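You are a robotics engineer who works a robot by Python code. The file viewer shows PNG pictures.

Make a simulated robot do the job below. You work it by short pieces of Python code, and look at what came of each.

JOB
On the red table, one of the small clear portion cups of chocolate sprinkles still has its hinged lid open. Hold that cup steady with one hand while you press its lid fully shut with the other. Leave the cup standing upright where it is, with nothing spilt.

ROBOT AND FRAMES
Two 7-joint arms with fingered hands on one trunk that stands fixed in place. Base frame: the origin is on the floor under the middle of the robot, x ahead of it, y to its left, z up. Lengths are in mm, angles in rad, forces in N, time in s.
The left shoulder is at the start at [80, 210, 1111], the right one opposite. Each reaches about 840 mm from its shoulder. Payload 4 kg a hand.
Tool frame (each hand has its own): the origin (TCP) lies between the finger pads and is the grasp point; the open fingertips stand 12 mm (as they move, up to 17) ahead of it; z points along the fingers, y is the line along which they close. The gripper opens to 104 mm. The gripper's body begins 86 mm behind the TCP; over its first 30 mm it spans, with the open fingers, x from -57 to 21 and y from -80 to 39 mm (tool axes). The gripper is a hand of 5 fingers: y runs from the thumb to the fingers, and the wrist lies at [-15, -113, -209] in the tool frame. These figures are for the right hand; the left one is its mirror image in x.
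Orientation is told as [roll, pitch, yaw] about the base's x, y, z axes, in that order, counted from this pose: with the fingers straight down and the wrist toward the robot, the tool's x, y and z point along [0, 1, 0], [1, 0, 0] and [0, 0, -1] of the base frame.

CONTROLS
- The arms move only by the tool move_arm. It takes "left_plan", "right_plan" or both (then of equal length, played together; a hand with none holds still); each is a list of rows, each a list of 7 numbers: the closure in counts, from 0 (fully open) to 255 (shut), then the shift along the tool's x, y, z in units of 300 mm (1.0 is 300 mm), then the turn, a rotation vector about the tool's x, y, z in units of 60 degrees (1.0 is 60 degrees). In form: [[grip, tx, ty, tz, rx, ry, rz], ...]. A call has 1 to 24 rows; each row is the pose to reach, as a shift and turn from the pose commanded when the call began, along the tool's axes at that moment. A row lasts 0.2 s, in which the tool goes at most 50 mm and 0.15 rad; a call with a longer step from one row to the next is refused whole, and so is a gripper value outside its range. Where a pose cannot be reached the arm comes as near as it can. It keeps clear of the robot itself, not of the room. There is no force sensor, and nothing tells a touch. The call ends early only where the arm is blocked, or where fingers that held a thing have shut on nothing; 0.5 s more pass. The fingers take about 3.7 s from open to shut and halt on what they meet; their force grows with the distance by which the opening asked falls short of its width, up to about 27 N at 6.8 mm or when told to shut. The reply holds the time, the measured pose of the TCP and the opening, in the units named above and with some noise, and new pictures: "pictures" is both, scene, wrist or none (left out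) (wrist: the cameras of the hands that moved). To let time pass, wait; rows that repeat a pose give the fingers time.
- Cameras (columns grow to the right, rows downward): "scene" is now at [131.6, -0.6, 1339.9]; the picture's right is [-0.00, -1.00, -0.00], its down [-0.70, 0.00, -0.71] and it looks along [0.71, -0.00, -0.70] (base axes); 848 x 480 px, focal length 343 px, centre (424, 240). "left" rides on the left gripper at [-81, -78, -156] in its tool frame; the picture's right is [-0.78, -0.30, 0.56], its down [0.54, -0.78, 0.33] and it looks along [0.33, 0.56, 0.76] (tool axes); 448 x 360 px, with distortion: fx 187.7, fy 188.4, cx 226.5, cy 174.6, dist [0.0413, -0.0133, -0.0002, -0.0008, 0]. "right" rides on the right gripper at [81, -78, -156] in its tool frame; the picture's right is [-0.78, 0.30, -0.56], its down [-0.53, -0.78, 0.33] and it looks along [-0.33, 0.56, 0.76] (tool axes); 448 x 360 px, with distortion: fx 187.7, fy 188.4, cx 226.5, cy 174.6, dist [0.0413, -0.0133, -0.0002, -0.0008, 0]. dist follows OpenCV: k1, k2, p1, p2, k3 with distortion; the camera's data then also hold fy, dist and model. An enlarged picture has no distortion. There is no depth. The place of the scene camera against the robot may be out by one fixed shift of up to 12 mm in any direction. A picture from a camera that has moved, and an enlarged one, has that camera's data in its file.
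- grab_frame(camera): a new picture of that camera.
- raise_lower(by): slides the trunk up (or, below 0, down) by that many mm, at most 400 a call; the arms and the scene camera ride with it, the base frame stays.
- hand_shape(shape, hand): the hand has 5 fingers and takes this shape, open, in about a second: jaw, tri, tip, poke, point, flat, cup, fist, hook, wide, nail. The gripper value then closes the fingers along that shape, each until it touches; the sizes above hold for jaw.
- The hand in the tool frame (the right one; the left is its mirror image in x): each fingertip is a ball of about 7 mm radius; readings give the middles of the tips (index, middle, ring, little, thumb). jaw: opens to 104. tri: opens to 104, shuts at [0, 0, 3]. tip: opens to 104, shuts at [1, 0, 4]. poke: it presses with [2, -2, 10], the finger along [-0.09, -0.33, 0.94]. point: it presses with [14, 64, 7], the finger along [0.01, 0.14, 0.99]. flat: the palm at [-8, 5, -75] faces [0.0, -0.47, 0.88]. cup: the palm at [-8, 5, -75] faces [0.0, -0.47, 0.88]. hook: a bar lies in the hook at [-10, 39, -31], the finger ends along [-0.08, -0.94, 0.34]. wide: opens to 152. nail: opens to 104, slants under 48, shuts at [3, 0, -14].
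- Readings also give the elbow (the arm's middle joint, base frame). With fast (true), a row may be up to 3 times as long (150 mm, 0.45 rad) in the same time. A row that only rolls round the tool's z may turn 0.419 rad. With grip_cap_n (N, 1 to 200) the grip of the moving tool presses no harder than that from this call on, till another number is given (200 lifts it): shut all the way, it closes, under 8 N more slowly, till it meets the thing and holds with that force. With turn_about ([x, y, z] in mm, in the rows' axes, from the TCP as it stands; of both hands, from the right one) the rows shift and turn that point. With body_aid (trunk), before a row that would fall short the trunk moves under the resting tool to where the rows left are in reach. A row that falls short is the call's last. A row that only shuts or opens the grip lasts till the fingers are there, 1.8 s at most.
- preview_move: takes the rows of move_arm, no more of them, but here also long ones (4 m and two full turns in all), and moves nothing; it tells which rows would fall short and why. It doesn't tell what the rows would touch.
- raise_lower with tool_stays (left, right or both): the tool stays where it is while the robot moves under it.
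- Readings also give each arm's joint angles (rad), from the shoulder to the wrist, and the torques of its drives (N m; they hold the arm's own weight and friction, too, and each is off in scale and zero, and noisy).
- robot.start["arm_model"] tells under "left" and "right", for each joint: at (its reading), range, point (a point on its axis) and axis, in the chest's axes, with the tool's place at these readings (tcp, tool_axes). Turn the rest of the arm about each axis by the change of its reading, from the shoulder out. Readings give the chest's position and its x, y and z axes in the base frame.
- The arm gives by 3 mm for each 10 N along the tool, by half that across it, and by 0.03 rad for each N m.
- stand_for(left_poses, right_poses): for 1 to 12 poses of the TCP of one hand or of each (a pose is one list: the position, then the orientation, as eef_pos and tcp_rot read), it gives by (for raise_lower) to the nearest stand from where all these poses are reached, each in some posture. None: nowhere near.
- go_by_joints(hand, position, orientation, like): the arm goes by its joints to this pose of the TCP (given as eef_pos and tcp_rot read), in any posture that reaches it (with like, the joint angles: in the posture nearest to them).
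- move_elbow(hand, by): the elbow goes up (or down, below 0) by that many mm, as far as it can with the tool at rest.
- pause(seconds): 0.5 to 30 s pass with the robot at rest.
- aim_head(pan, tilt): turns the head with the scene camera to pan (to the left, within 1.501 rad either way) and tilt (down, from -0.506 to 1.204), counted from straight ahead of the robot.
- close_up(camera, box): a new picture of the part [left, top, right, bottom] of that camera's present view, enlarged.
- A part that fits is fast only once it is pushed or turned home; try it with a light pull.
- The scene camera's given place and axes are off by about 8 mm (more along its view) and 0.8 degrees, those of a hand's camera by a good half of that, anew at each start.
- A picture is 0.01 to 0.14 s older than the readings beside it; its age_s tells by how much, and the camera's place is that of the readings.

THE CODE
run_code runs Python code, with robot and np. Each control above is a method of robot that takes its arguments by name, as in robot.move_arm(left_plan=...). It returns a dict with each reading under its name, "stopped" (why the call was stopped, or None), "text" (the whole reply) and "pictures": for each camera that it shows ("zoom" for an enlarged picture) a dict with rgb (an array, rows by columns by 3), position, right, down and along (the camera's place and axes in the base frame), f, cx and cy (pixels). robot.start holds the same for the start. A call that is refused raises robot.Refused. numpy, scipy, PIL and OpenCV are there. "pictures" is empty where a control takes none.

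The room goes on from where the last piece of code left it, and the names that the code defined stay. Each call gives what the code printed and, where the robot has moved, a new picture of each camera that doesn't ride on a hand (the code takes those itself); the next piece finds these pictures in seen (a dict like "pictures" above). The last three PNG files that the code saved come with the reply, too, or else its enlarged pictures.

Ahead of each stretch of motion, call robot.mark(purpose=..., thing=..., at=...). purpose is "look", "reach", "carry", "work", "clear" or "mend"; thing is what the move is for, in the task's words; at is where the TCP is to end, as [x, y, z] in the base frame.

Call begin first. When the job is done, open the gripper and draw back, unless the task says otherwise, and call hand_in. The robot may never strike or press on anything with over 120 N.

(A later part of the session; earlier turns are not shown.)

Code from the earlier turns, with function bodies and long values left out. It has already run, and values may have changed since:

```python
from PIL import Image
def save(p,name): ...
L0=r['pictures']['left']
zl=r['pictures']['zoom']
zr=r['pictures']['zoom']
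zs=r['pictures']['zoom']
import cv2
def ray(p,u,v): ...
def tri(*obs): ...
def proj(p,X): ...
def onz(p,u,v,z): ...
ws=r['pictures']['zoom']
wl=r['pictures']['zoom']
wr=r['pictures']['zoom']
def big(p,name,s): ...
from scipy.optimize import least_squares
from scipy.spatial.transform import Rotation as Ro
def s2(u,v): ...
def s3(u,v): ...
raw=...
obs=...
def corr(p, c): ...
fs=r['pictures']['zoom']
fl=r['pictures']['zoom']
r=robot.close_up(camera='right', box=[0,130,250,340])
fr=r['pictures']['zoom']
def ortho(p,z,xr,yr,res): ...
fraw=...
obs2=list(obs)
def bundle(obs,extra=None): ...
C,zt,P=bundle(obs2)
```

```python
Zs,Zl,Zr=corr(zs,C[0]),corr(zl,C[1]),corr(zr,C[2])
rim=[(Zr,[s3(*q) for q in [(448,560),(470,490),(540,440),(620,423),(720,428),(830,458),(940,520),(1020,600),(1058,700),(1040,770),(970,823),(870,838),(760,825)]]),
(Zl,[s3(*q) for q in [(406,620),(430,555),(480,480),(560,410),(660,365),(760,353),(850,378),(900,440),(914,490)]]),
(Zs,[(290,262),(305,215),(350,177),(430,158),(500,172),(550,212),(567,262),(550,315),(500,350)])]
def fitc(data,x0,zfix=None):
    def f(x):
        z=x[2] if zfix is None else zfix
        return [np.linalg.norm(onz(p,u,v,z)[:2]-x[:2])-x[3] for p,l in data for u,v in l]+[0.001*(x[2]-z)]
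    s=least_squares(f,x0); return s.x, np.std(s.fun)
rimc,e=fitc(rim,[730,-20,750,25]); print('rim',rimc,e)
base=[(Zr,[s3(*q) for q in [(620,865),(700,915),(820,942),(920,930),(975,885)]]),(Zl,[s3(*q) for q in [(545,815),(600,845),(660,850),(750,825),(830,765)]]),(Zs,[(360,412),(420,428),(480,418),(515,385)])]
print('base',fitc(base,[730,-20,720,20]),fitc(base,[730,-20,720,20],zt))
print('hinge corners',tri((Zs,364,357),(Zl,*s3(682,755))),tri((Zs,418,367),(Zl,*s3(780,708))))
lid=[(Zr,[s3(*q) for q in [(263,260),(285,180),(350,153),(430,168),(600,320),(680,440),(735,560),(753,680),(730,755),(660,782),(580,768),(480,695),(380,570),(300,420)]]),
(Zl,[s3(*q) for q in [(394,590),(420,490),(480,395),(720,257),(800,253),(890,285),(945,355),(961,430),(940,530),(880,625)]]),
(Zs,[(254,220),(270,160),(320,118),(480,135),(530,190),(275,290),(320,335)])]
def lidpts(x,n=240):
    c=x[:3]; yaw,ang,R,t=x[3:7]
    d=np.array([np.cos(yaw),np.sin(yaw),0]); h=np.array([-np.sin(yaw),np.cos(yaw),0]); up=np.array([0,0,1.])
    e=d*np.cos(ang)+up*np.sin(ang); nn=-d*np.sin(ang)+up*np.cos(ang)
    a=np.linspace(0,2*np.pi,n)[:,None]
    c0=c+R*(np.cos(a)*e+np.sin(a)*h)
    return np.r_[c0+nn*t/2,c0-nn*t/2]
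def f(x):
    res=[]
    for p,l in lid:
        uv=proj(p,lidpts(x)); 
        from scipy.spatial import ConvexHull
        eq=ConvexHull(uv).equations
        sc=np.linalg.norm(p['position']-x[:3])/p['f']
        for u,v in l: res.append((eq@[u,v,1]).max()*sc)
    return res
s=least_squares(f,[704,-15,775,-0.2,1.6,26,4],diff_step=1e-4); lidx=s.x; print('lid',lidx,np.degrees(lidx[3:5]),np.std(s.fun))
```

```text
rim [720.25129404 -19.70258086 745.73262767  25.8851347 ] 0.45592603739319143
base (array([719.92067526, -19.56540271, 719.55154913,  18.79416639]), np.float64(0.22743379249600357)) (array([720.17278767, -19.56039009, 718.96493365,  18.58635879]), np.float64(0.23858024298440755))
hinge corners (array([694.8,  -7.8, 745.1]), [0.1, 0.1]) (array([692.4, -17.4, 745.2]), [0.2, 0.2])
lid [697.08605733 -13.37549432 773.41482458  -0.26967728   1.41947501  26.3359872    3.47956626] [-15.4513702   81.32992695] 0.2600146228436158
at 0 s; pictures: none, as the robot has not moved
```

```python
robot.mark(purpose='reach',thing='portion cup with the open lid',at=[720,-20,732])
r1=robot.hand_shape(shape='tip',hand='right')
r2=robot.hand_shape(shape='poke',hand='left')
print(r2['text'])
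r=robot.close_up(camera='scene', box=[570,150,720,280]); hs=r['pictures']['zoom']; save(hs,'hs.png')
r=robot.close_up(camera='right', box=[170,110,390,300]); hr=r['pictures']['zoom']; big(hr,'hr.png',2)
r=robot.close_up(camera='left', box=[70,110,290,300]); hl=r['pictures']['zoom']; big(hl,'hl.png',2)
```

```text
time: 2.5
left_eef_pos: [500.1, 173.2, 920.0]
left_tcp_rot: [-0.001, 0.001, 0.001]
left_gripper_width: 0.1
left_shape: poke
left_fingertips: [[-2.1, 6.8, 4.3], [9.4, -2.9, -42.8], [25.4, -6.7, -50.2], [37.1, -9.0, -56.2], [-10.4, 1.0, -38.1]]
left_joint angles: [-0.058, 0.665, -0.016, 1.939, -0.037, -1.958, 0.047]
left_joint torques: [0.67, 9.71, -0.85, 2.4, 0.11, 1.1, 0.17]
left_elbow: [247.0, 200.3, 864.0]
right_eef_pos: [533.4, -300.1, 952.2]
right_tcp_rot: [0.0, 0.002, 0.0]
right_gripper_width: 104.0
right_shape: tip
right_fingertips: [[1.4, 58.3, 2.4], [-9.1, -2.5, -46.7], [-24.7, -6.9, -55.0], [-36.2, -8.0, -60.5], [0.8, -59.8, 2.1]]
right_joint angles: [0.333, 0.845, -0.035, 1.738, 0.222, -1.95, -0.15]
right_joint torques: [-0.86, 11.84, 0.61, 3.76, 0.29, 1.01, 0.06]
right_elbow: [280.0, -279.9, 895.5]
trunk travel left (down, up): [-486.0, 354.0]
chest position: [2.9, 0.9, 1111.2]
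chest axes: [[1.0, 0.0, -0.0027], [0.0, 1.0, 0.0004], [0.0027, -0.0004, 1.0]]
head pan, tilt: [0.0, 0.773]
at 2 s; pictures: scene, hs.png, hr.png, hl.png
```

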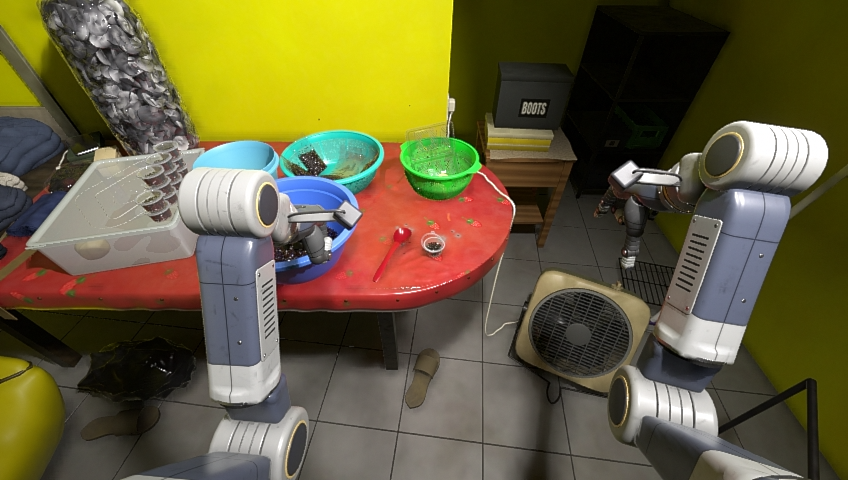

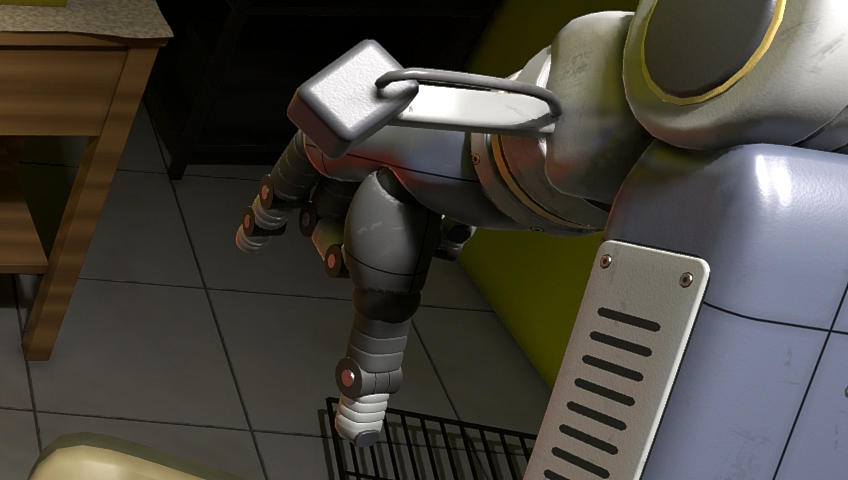

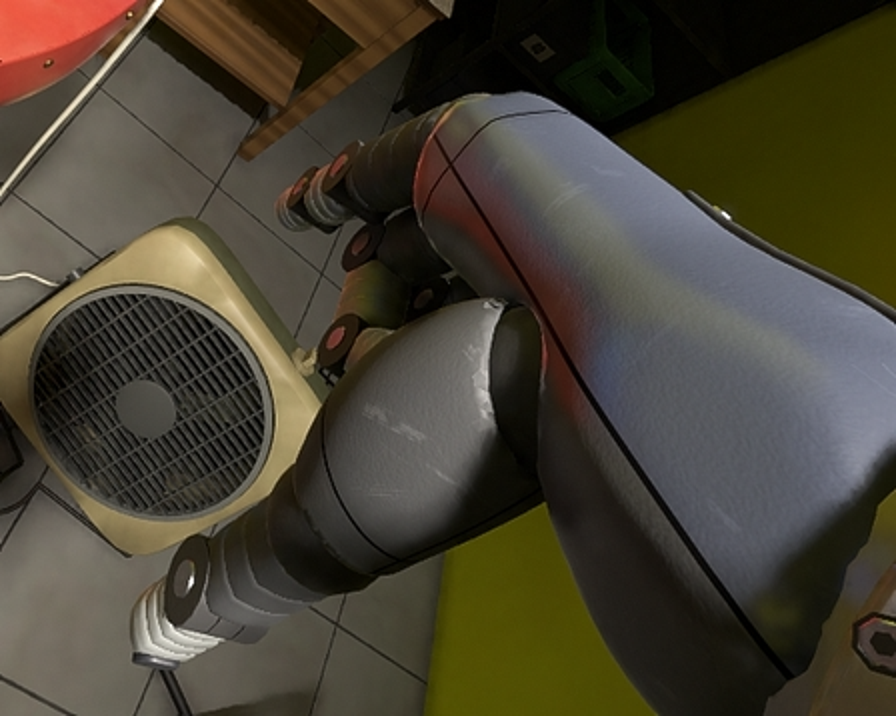

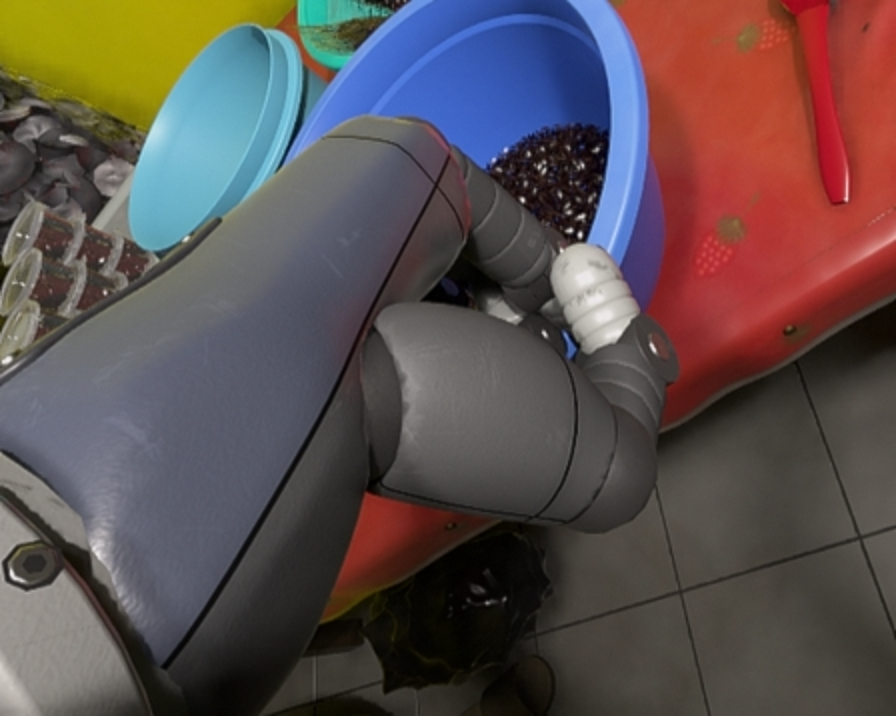

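```python
R0m=np.array([[0,1,0],[1,0,0],[0,0,-1.]]).T
def Rt(rpy): return Ro.from_euler('xyz',rpy).as_matrix()@R0m
def rpy(R): return Ro.from_matrix(R@R0m.T).as_euler('xyz')
def pose(r,h): return np.array(r[h+'_eef_pos'],float),Rt(r[h+'_tcp_rot'])
pR,RR=pose(r2,'right'); pL,RL=pose(r2,'left')
Hs,Hr=corr(hs,C[0]),corr(hr,C[2])
for n,a,b in (('iDIP',(248,222),(301,187)),('iPIP',(265,192),(339,166)),('mPIP',(308,220),(362,245)),('mDIP',(335,261),(338,338)),('tIP',(348,377),(185,579)),('tnail',(367,438),(155,661))):
    X,e=tri((Hs,*a),(Hr,*s2(*b))); print(n,(RR.T@(X-pR)).round(1),e)
def drawtips(p,r,s=1,hands=('left','right'),im=None):
    if im is None: im=cv2.resize(p['rgb'],None,fx=s,fy=s,interpolation=cv2.INTER_CUBIC)
    for h in hands:
        t,Rm=pose(r,h)
        for ft in r[h+'_fingertips']:
            X=t+Rm@np.array(ft); dd=(X-p['position'])@p['along']
            if dd<20: continue
            uv=(proj(p,X)[0]+.5)*s-.5
            if np.abs(uv).max()<5000: cv2.circle(im,tuple(int(round(q)) for q in uv),int(round(7*p['f']/dd*s)),(0,255,0),1)
    return im
Image.fromarray(drawtips(Hs,r2,2,('right',))).save('a.png')
Image.fromarray(drawtips(Hr,r2,3,('right',))).save('b.png')
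r=robot.close_up(camera='scene', box=[250,185,390,285]); hs2=r['pictures']['zoom']
Image.fromarray(drawtips(corr(hs2,C[0]),r2,2,('left',))).save('c.png')
```

```text
iDIP [ 5.1 60.8 -7. ] [0.3, 0.3]
iPIP [  8.6  52.9 -30.6] [0.5, 0.5]
mPIP [ -7.4  39.  -26.2] [0.5, 0.5]
mDIP [ -5.9   8.3 -28.5] [0.2, 0.2]
tIP [  8.6 -51.6 -18.8] [0.8, 0.8]
tnail [ -2.5 -64.7   2.9] [0.6, 0.6]
at 2 s; pictures: a.png, b.png, c.png
```

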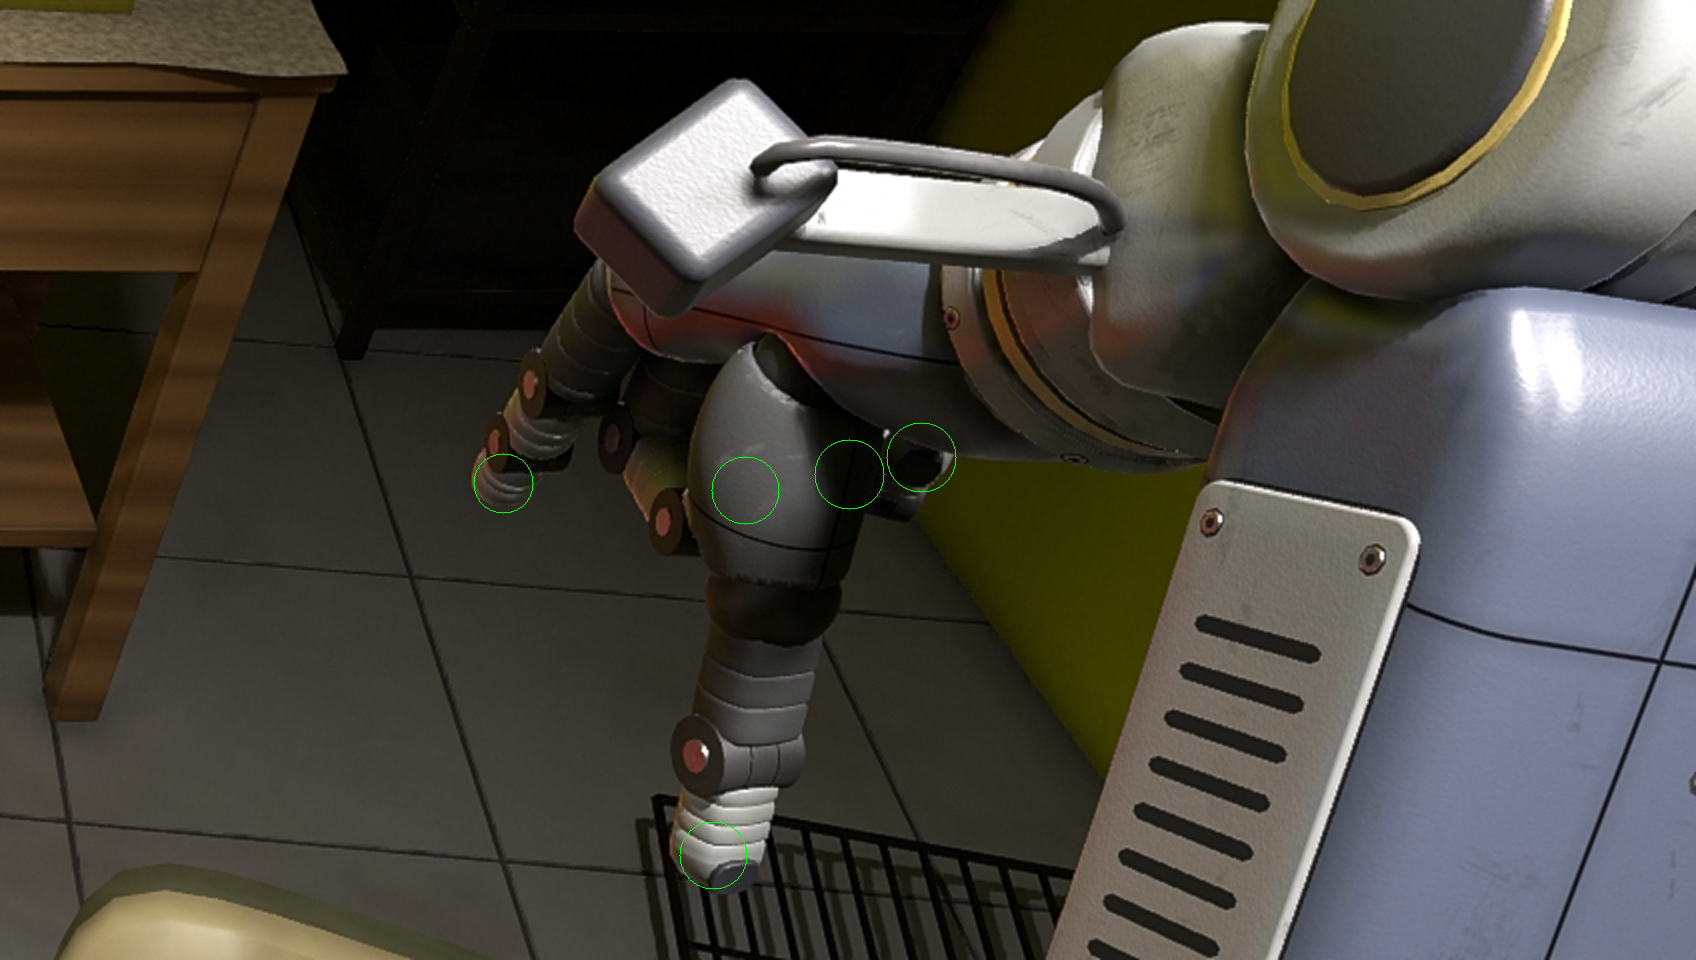

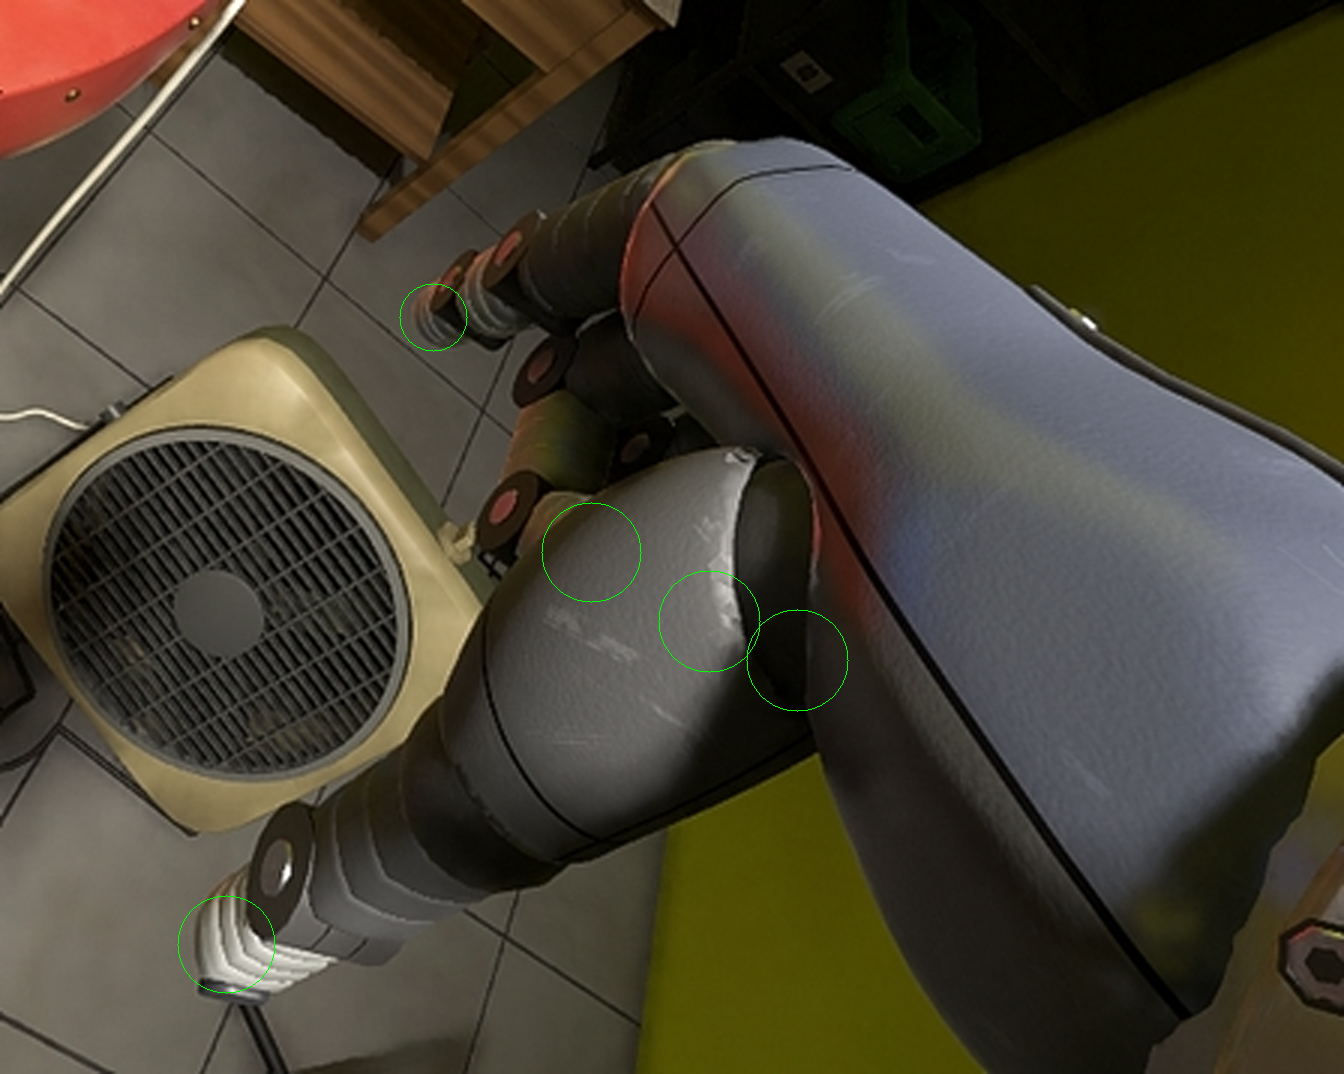

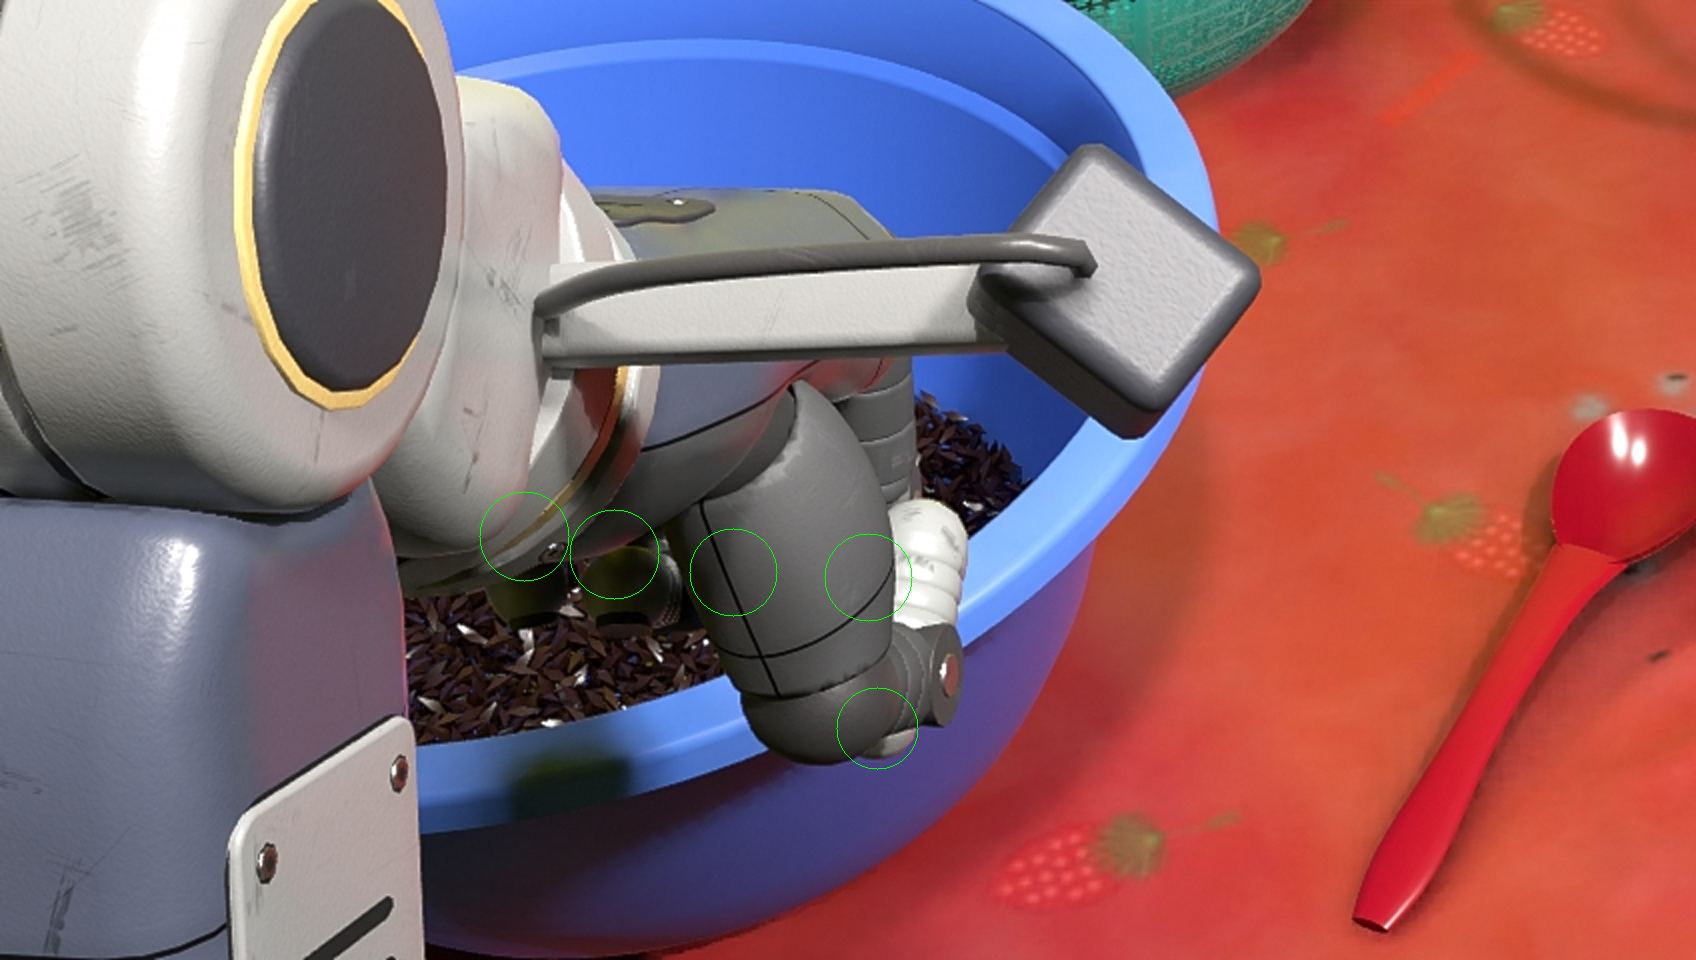

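```python
def chain(pts,step=5):
    out=[]
    for a,b in zip(pts[:-1],pts[1:]):
        a=np.array(a,float);b=np.array(b,float);n=max(2,int(np.linalg.norm(a[:3]-b[:3])/step)+1)
        out+=list(np.linspace(a,b,n))
    return out
def common():
    S=[]
    S+=chain([(-9,-2.5,-47,7),(-11,7,-30,8),(-12,36,-29,9),(-8,28,-76,11)])
    S+=chain([(-25,-7,-55,7),(-27,3,-38,8),(-30,33,-36,9),(-28,25,-80,11)])
    S+=chain([(-36,-8,-60,7),(-39,3,-44,8),(-46,31,-42,9),(-47,15,-84,11)])
    for x in (8,-10,-28,-42): S+=chain([(x,20,-86,16),(x*0.7-5,-50,-130,20)],10)
    S+=chain([(-15,-65,-145,36),(-15,-113,-209,55)],15)
    S+=[np.array((84,-83,-163,26.))]+chain([(81,-83,-163,12),(20,-90,-180,12)],10)
    return S
def handR(w):
    S=common()+chain([(1.4,w/2+7,3,7),(3,w/2+9,-15,8),(7,w/4+25,-43,9),(12,22,-80,12)])+chain([(.8,-w/2-7,2,8),(1,-w*.36-14,-20,9),(2,-w*.2-25,-50,12),(4,-38,-95,18)])
    return np.array(S)
def handL():
    S=common()+chain([(2,1,3.5,7),(4,7,-14,8),(7,17,-42,9),(12,22,-80,12)])+chain([(18,3,-46,8),(14,-15,-32,9),(4,-42,-42,13),(4,-38,-95,18)])
    S=np.array(S); S[:,0]*=-1; return S
def place(S,p,Rm): return np.c_[S[:,:3]@Rm.T+p,S[:,3]]
def gap(A,B):
    D=np.linalg.norm(A[:,None,:3]-B[None,:,:3],axis=2)-A[:,None,3]-B[None,:,3]; return D.min()
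cup=np.array([720.2,-19.6,719.2]); lyaw=np.radians(-15)
dv=np.array([np.cos(lyaw),np.sin(lyaw),0]); hv=np.array([-dv[1],dv[0],0]); up=np.array([0,0,1.])
psi=np.radians(-9); th=np.radians(44)
RG=Rt([th,0,psi]); app=np.array([-np.sin(psi),np.cos(psi),0])
pG=cup-app*8+up*10.5-RG@np.array([1,0,3.])
print('grasp',pG, 'low',(place(handR(42),pG,RG)@[0,0,1,-1]).min()-cup[2])
hinge=cup-dv*27.5+up*27
def tipat(a,s,off): return hinge+s*(dv*np.cos(a)+up*np.sin(a))+off*(-dv*np.sin(a)+up*np.cos(a))
HR=place(handR(42),pG,RG)
for yaw in (-15,-30,-45,-60):
  for pit in (0,-15,-25):
    row=[]
    for lean in (0,10,20,30):
        RLm=Rt(np.radians([-lean,pit,yaw]))
        row.append(round(min(gap(HR,place(handL(),tipat(np.radians(a),42,9)-RLm@np.array([-2,1,3.5]),RLm)) for a in (95,80,60,40,20,0))))
    print(yaw,pit,row)
RLm=Rt(np.radians([-12,-15,-40]))
print(robot.stand_for(left_poses=[list(tipat(np.radians(a),42,9))+list(rpy(RLm)) for a in (95,45,0)],right_poses=[list(pG)+list(rpy(RG))]*3)['text'])
print(robot.grab_frame(camera='left')['text'])
```

```text
grasp [718.50998921 -30.27030818 731.16336103] low 1.2213476036664588
-15 0 [-33, -18, 10, 11]
-15 -15 [-15, -10, 11, 11]
-15 -25 [11, 11, 11, 11]
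-30 0 [-28, -1, 11, 11]
-30 -15 [6, 11, 11, 11]
-30 -25 [11, 11, 11, 11]
-45 0 [-1, 11, 11, 11]
-45 -15 [11, 11, 11, 11]
-45 -25 [11, 11, 11, 11]
-60 0 [10, 11, 11, 11]
-60 -15 [11, 11, 11, 11]
-60 -25 [11, 11, 11, 11]
by: None
taken
at 2 s; pictures: scene
```

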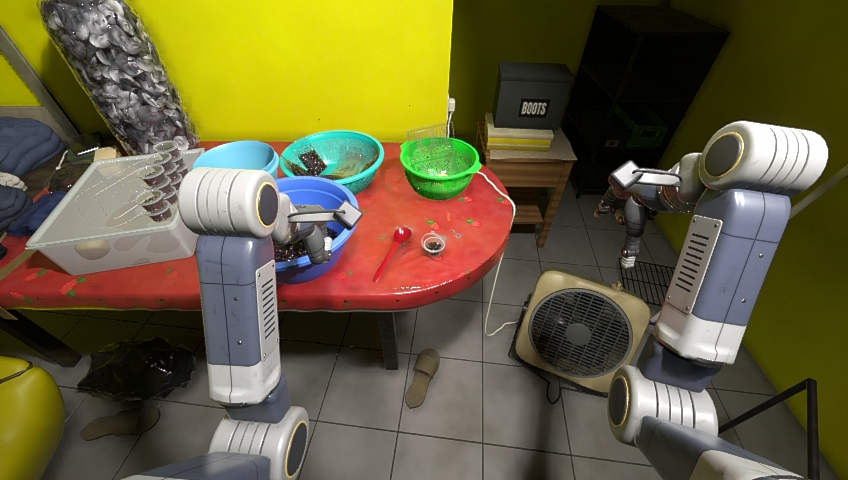

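```python
print('R',robot.stand_for(right_poses=[list(pG)+list(rpy(RG))])['text'])
for o in ([-12,-15,-40],[-20,-20,-40],[-15,-25,-30],[-15,-20,-55]):
    RLm=Rt(np.radians(o))
    print('L',o,robot.stand_for(left_poses=[list(tipat(np.radians(a),42,9))+list(rpy(RLm)) for a in (95,45,0)])['text'])
cmd={'left':(np.array([500.2,173.0,920.0]),Rt([0,0,0])),'right':(np.array([533.5,-300.,952.]),Rt([0,0,0]))}
def row(h,g,p,Rm):
    p0,R0=cmd[h]
    return [float(g)]+list(R0.T@(p-p0)/300)+list(Ro.from_matrix(R0.T@Rm).as_rotvec()/np.radians(60))
r=robot.preview_move(right_plan=[row('right',60,pG,RG)]); print(r['text'])
RLm=Rt(np.radians([-15,-20,-45]))
r=robot.preview_move(left_plan=[row('left',0,tipat(np.radians(a),42,9),RLm) for a in (95,45,0)]); print(r['text'])
r=robot.preview_move(right_plan=[row('right',60,pG,RG)]*3,left_plan=[row('left',0,tipat(np.radians(a),42,9),RLm) for a in (95,45,0)]); print(r['text'])
```

```text
R by: -200.0
L [-12, -15, -40] by: None
L [-20, -20, -40] by: None
L [-15, -25, -30] by: -200.0
L [-15, -20, -55] by: None
every row is in reach
right fingertips at the last pose, as now bent (base frame): [[774.0, -38.0, 730.0], [708.0, -69.0, 758.0], [701.0, -85.0, 753.0], [698.0, -97.0, 750.0], [658.0, -20.0, 729.0]]
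left hand would fall short: row 3 (row 3: joint 4 at its end (1 is at the shoulder); short by 23.0 mm and 0.0 rad; the last pose is in reach with the trunk moved by -100.0 mm; with body_aid the robot looks for a place from which the rows are in reach)
left fingertips at the last pose, as now bent (base frame): [[738.0, -31.0, 754.0], [737.0, 3.0, 791.0], [746.0, 18.0, 793.0], [754.0, 30.0, 794.0], [726.0, -14.0, 793.0]]
left hand would fall short: row 3 (row 3: joint 4 at its end (1 is at the shoulder); short by 23.0 mm and 0.0 rad; the last pose is in reach with the trunk moved by -100.0 mm; with body_aid the robot looks for a place from which the rows are in reach)
left fingertips at the last pose, as now bent (base frame): [[738.0, -31.0, 754.0], [737.0, 3.0, 791.0], [746.0, 18.0, 793.0], [754.0, 30.0, 794.0], [726.0, -14.0, 793.0]]
right fingertips at the last pose, as now bent (base frame): [[774.0, -38.0, 730.0], [708.0, -69.0, 758.0], [701.0, -85.0, 753.0], [698.0, -97.0, 750.0], [658.0, -20.0, 729.0]]
at 2 s; pictures: scene
```

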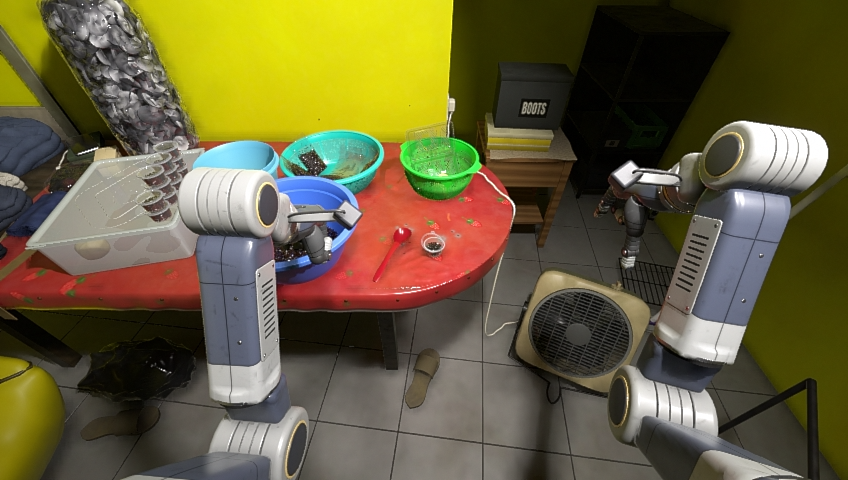

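```python
S0=corr(seen['scene'],C[0]); Lc=corr(L0,C[1])
bas=[(S0,[(280,178),(310,176),(335,181),(352,196),(352,228),(338,249),(285,266)]),(Lc,[(175,107),(200,99),(222,108),(234,140),(230,175),(212,207),(147,138)])]
bc,e=fitc(bas,[750,270,820,130]); print('basin',bc,e)
a=np.linspace(0,2*np.pi,200); BAS=np.c_[bc[0]+bc[3]*np.cos(a),bc[1]+bc[3]*np.sin(a),np.full(200,bc[2]),np.zeros(200)]
HRb=HR[HR[:,2]>cup[2]+40]
for o in ([-15,-20,-45],[-15,-25,-30],[-15,-30,-30],[-20,-30,-25],[-15,-35,-25],[-15,-35,-35],[-10,-35,-35],[-10,-30,-40],[-20,-25,-30],[-15,-25,-35]):
    RLm=Rt(np.radians(o)); ps=[tipat(np.radians(a),42,9)-RLm@np.array([-2,1,3.5]) for a in (95,80,60,40,20,0)]
    Hs_=[place(handL(),p,RLm) for p in ps]
    w=ps[-1]+RLm@np.array([15,-113,-209])
    print(o,'gapR',round(min(gap(HRb,H) for H in Hs_)),'basin',round(min(gap(BAS,H) for H in Hs_)),'wrist',w.round(),[round(np.linalg.norm(w-[80,211,1111-d])) for d in (0,60,100,150)])
```

```text
basin [697.93139936 304.01684097 847.49436281 155.38249754] 3.850912392809028
[-15, -20, -45] gapR 21 basin -1 wrist [660. 151. 905.] [619, 601, 593, 586]
[-15, -25, -30] gapR 22 basin 2 wrist [607. 133. 889.] [577, 557, 547, 538]
[-15, -30, -30] gapR 22 basin -9 wrist [597. 138. 872.] [575, 552, 541, 530]
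[-20, -30, -25] gapR 22 basin -12 wrist [594. 140. 866.] [574, 551, 539, 528]
[-15, -35, -25] gapR 22 basin 3 wrist [575. 130. 854.] [564, 539, 526, 513]
[-15, -35, -35] gapR 22 basin -33 wrist [604. 155. 854.] [586, 563, 550, 538]
[-10, -35, -35] gapR 22 basin -15 wrist [592. 142. 859.] [574, 551, 538, 526]
[-10, -30, -40] gapR 22 basin -18 wrist [614. 148. 877.] [587, 565, 554, 544]
[-20, -25, -30] gapR 22 basin -14 wrist [618. 146. 883.] [588, 568, 557, 548]
[-15, -25, -35] gapR 22 basin -8 wrist [621. 143. 889.] [589, 569, 559, 550]
at 2 s; pictures: none, as the robot has not moved
```

```python
r=robot.close_up(camera='scene', box=[170,160,400,300]); bs=corr(r['pictures']['zoom'],C[0])
r=robot.close_up(camera='left', box=[115,85,285,225]); bl=corr(r['pictures']['zoom'],C[1])
def overlay(p,Xs,name,s=2,r=None,hands=('left','right')):
    im=cv2.resize(p['rgb'],None,fx=s,fy=s,interpolation=cv2.INTER_CUBIC)
    for X in Xs:
        for uv in (proj(p,X)+.5)*s-.5:
            if np.abs(uv).max()<5000: cv2.circle(im,tuple(int(round(q)) for q in uv),1,(255,255,0),-1)
    if r: drawtips(p,r,s,hands,im)
    Image.fromarray(im).save(name)
overlay(bs,[BAS[:,:3]],'a.png',2); overlay(bl,[BAS[:,:3]],'b.png',3)
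```

```text
at 2 s; pictures: a.png, b.png
```

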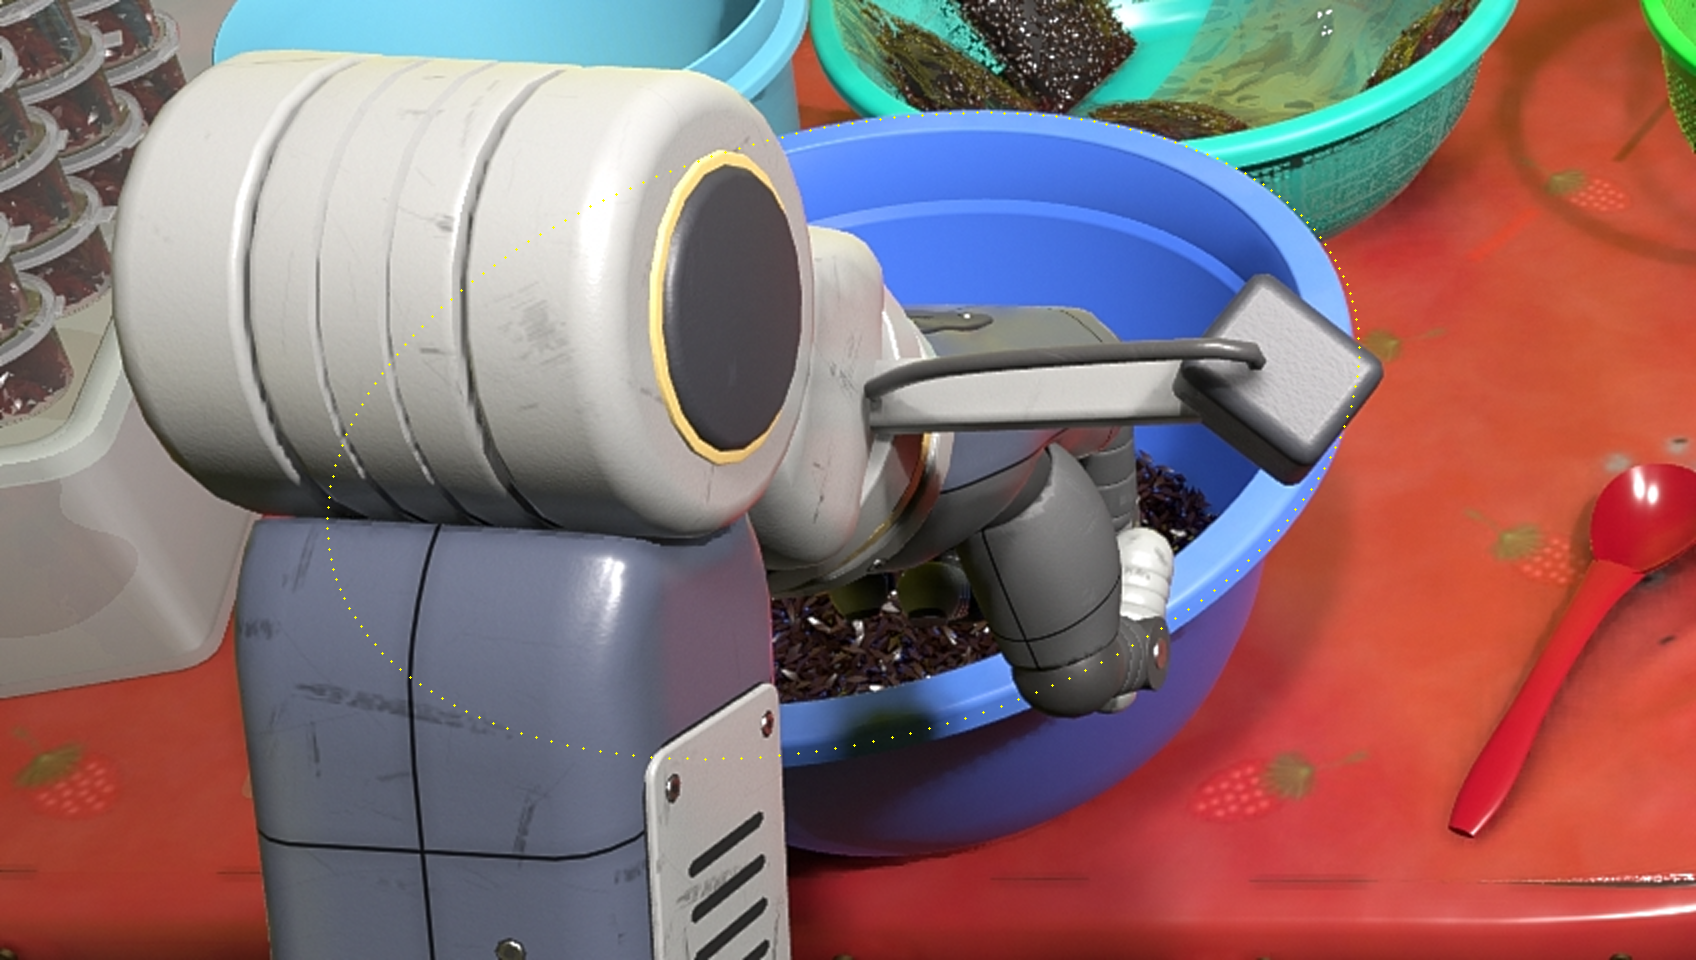

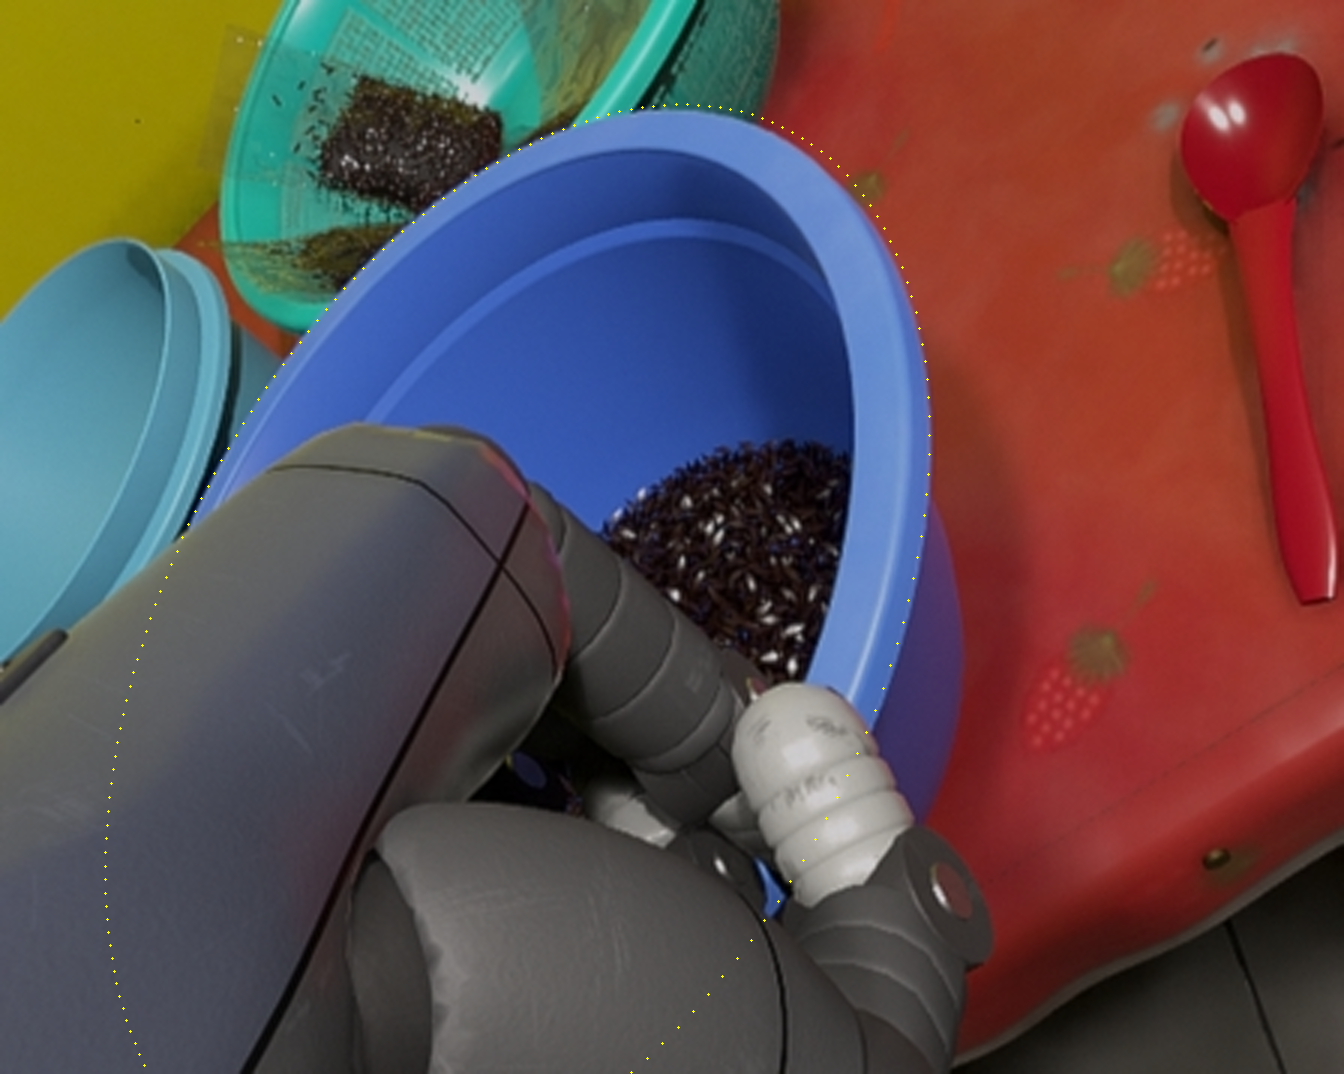

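```python
HRc=HR[HR[:,2]>cup[2]+70]
out=[]
for lean in (0,5,10,15,20,25,30):
 for pit in (-10,-15,-20,-25,-30,-35,-40):
  for yaw in (0,-10,-15,-20,-25,-30,-35,-40,-50):
    RLm=Rt(np.radians([-lean,pit,yaw])); ps=[tipat(np.radians(a),42,9)-RLm@np.array([-2,1,3.5]) for a in (100,60,30,0)]
    Hs_=[place(handL(),p,RLm) for p in ps]
    w=ps[-1]+RLm@np.array([15,-113,-209])
    fa=np.array(chain([(*w,45),(*(0.5*(w+[80,211,1111])+[-35,0,-90]),50)],15))
    gb=min(min(gap(BAS,H) for H in Hs_),gap(BAS,fa)); gr=min(gap(HRc,H) for H in Hs_)
    line=RLm@np.array([10,-21,84.]); off=np.degrees(np.arccos(-line[2]/np.linalg.norm(line)))
    out.append((min(gb,gr),lean,pit,yaw,round(gb),round(gr),round(np.linalg.norm(w-[80,211,1111])),round(off)))
for o in sorted(out,reverse=True)[:25]: print(o[1:])
```

```text
(30, -35, 0, 50, 41, 549, 30)
(20, -35, -10, 43, 41, 548, 24)
(30, -40, 0, 58, 40, 553, 33)
(15, -35, -15, 42, 40, 548, 22)
(20, -40, -10, 48, 40, 551, 29)
(15, -40, -15, 45, 40, 550, 27)
(10, -40, -20, 43, 40, 550, 26)
(10, -35, -20, 41, 40, 548, 21)
(5, -40, -25, 41, 39, 550, 26)
(10, -30, -20, 42, 38, 549, 16)
(5, -35, -25, 40, 38, 548, 21)
(25, -35, 0, 66, 38, 544, 27)
(30, -30, 0, 45, 38, 547, 27)
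(15, -35, -10, 61, 37, 543, 22)
(15, -30, -15, 41, 37, 548, 18)
(25, -40, 0, 68, 37, 547, 31)
(10, -35, -15, 60, 37, 543, 21)
(15, -40, -10, 64, 37, 545, 27)
(0, -40, -30, 40, 37, 550, 27)
(10, -40, -15, 62, 37, 545, 26)
(0, -35, -30, 40, 37, 548, 22)
(5, -35, -20, 59, 37, 543, 21)
(5, -30, -25, 43, 36, 549, 16)
(20, -30, -10, 41, 36, 548, 20)
(5, -40, -20, 60, 36, 545, 26)
at 2 s; pictures: none, as the robot has not moved
```

```python
from scipy.spatial.transform import Slerp
RP=Rt(np.radians([-10,-30,-20]))
def ease(n): return (1-np.cos(np.pi*np.arange(1,n+1)/n))/2
def line(h,p,Rm,n,g0,g1):
    p0,R0=cmd[h]; sl=Slerp([0,1],Ro.from_matrix([R0,Rm]))
    return [(g0+(g1-g0)*min(1,(i+1)/n*1.3),p0+(p-p0)*t,sl(t).as_matrix()) for i,t in enumerate(ease(n))]
def go(left=None,right=None,preview=False,**kw):
    a={}
    if left: a['left_plan']=[[float(x) for x in row('left',*q)] for q in left]
    if right: a['right_plan']=[[float(x) for x in row('right',*q)] for q in right]
    if preview: return robot.preview_move(**a)
    r=robot.move_arm(**a,**kw)
    if left: cmd['left']=(np.array(left[-1][1]),left[-1][2])
    if right: cmd['right']=(np.array(right[-1][1]),right[-1][2])
    return r
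pre=pG-app*42+up*30
Rp=line('right',pre,RG,13,0,59); Lp=line('left',np.array([618,48,835.]),RP,13,0,0)
gb=min(gap(BAS,place(handL(),p,Rm)) for g,p,Rm in Lp); print('basin gap',gb)
pv=go(Lp,Rp,preview=True); print(pv['text'])
if gb>20 and 'every row is in reach' in pv['text']:
    robot.mark(purpose='reach',thing='portion cup with the open lid',at=[float(x) for x in pG.round()])
    m1=go(Lp,Rp,pictures='wrist'); print(m1['text']); print(cmd['left'][0],cmd['right'][0],rpy(RP),rpy(RG))
    big(m1['pictures']['left'],'a.png',2); big(m1['pictures']['right'],'b.png',2)
```

```text
basin gap 56.716429733761814
every row is in reach
left fingertips at the last pose, as now bent (base frame): [[625.0, 43.0, 835.0], [602.0, 72.0, 869.0], [603.0, 89.0, 871.0], [604.0, 104.0, 873.0], [599.0, 52.0, 870.0]]
right fingertips at the last pose, as now bent (base frame): [[768.0, -79.0, 760.0], [701.0, -111.0, 788.0], [695.0, -127.0, 783.0], [692.0, -139.0, 780.0], [651.0, -62.0, 759.0]]
time: 6.3
left_eef_pos: [617.9, 49.1, 836.4]
left_tcp_rot: [-0.171, -0.524, -0.352]
left_gripper_width: 0.1
left_shape: poke
left_fingertips: [[-2.0, 0.4, 2.8], [9.5, -3.6, -46.6], [24.7, -6.2, -54.8], [36.2, -8.6, -61.4], [-6.3, -3.0, -41.7]]
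left_joint angles: [-0.108, 0.396, -0.019, 1.56, 0.469, -0.855, -0.304]
left_joint torques: [0.71, 8.83, -0.64, 5.1, 0.82, 1.64, 0.11]
left_elbow: [177.2, 202.6, 828.1]
right_eef_pos: [711.6, -73.6, 760.3]
right_tcp_rot: [0.768, 0.004, -0.159]
right_gripper_width: 57.1
right_shape: tip
right_fingertips: [[0.1, 35.2, 4.6], [-9.1, -2.5, -46.7], [-25.9, -6.2, -55.4], [-35.9, -8.0, -62.5], [0.2, -37.1, 4.1]]
right_joint angles: [-0.07, 0.768, 0.157, 0.813, 0.588, -0.852, 0.113]
right_joint torques: [-0.43, 14.36, -0.15, 7.04, 0.79, 0.83, -0.01]
right_elbow: [274.6, -194.2, 881.1]
left joints allow a turn about the tool's z of: [2.967, -3.491]
right joints allow a turn about the tool's z of: [1.222, -0.698]
trunk travel left (down, up): [-486.0, 354.0]
chest position: [3.2, 1.2, 1111.2]
chest axes: [[1.0, 0.0, -0.003], [0.0, 1.0, 0.0001], [0.003, -0.0001, 1.0]]
head pan, tilt: [0.0, 0.773]
[618.  48. 835.] [711.93974168 -71.75321848 761.16336103] [-0.17453293 -0.52359878 -0.34906585] [ 0.76794487 -0.         -0.15707963]
at 7 s; pictures: scene, a.png, b.png
```

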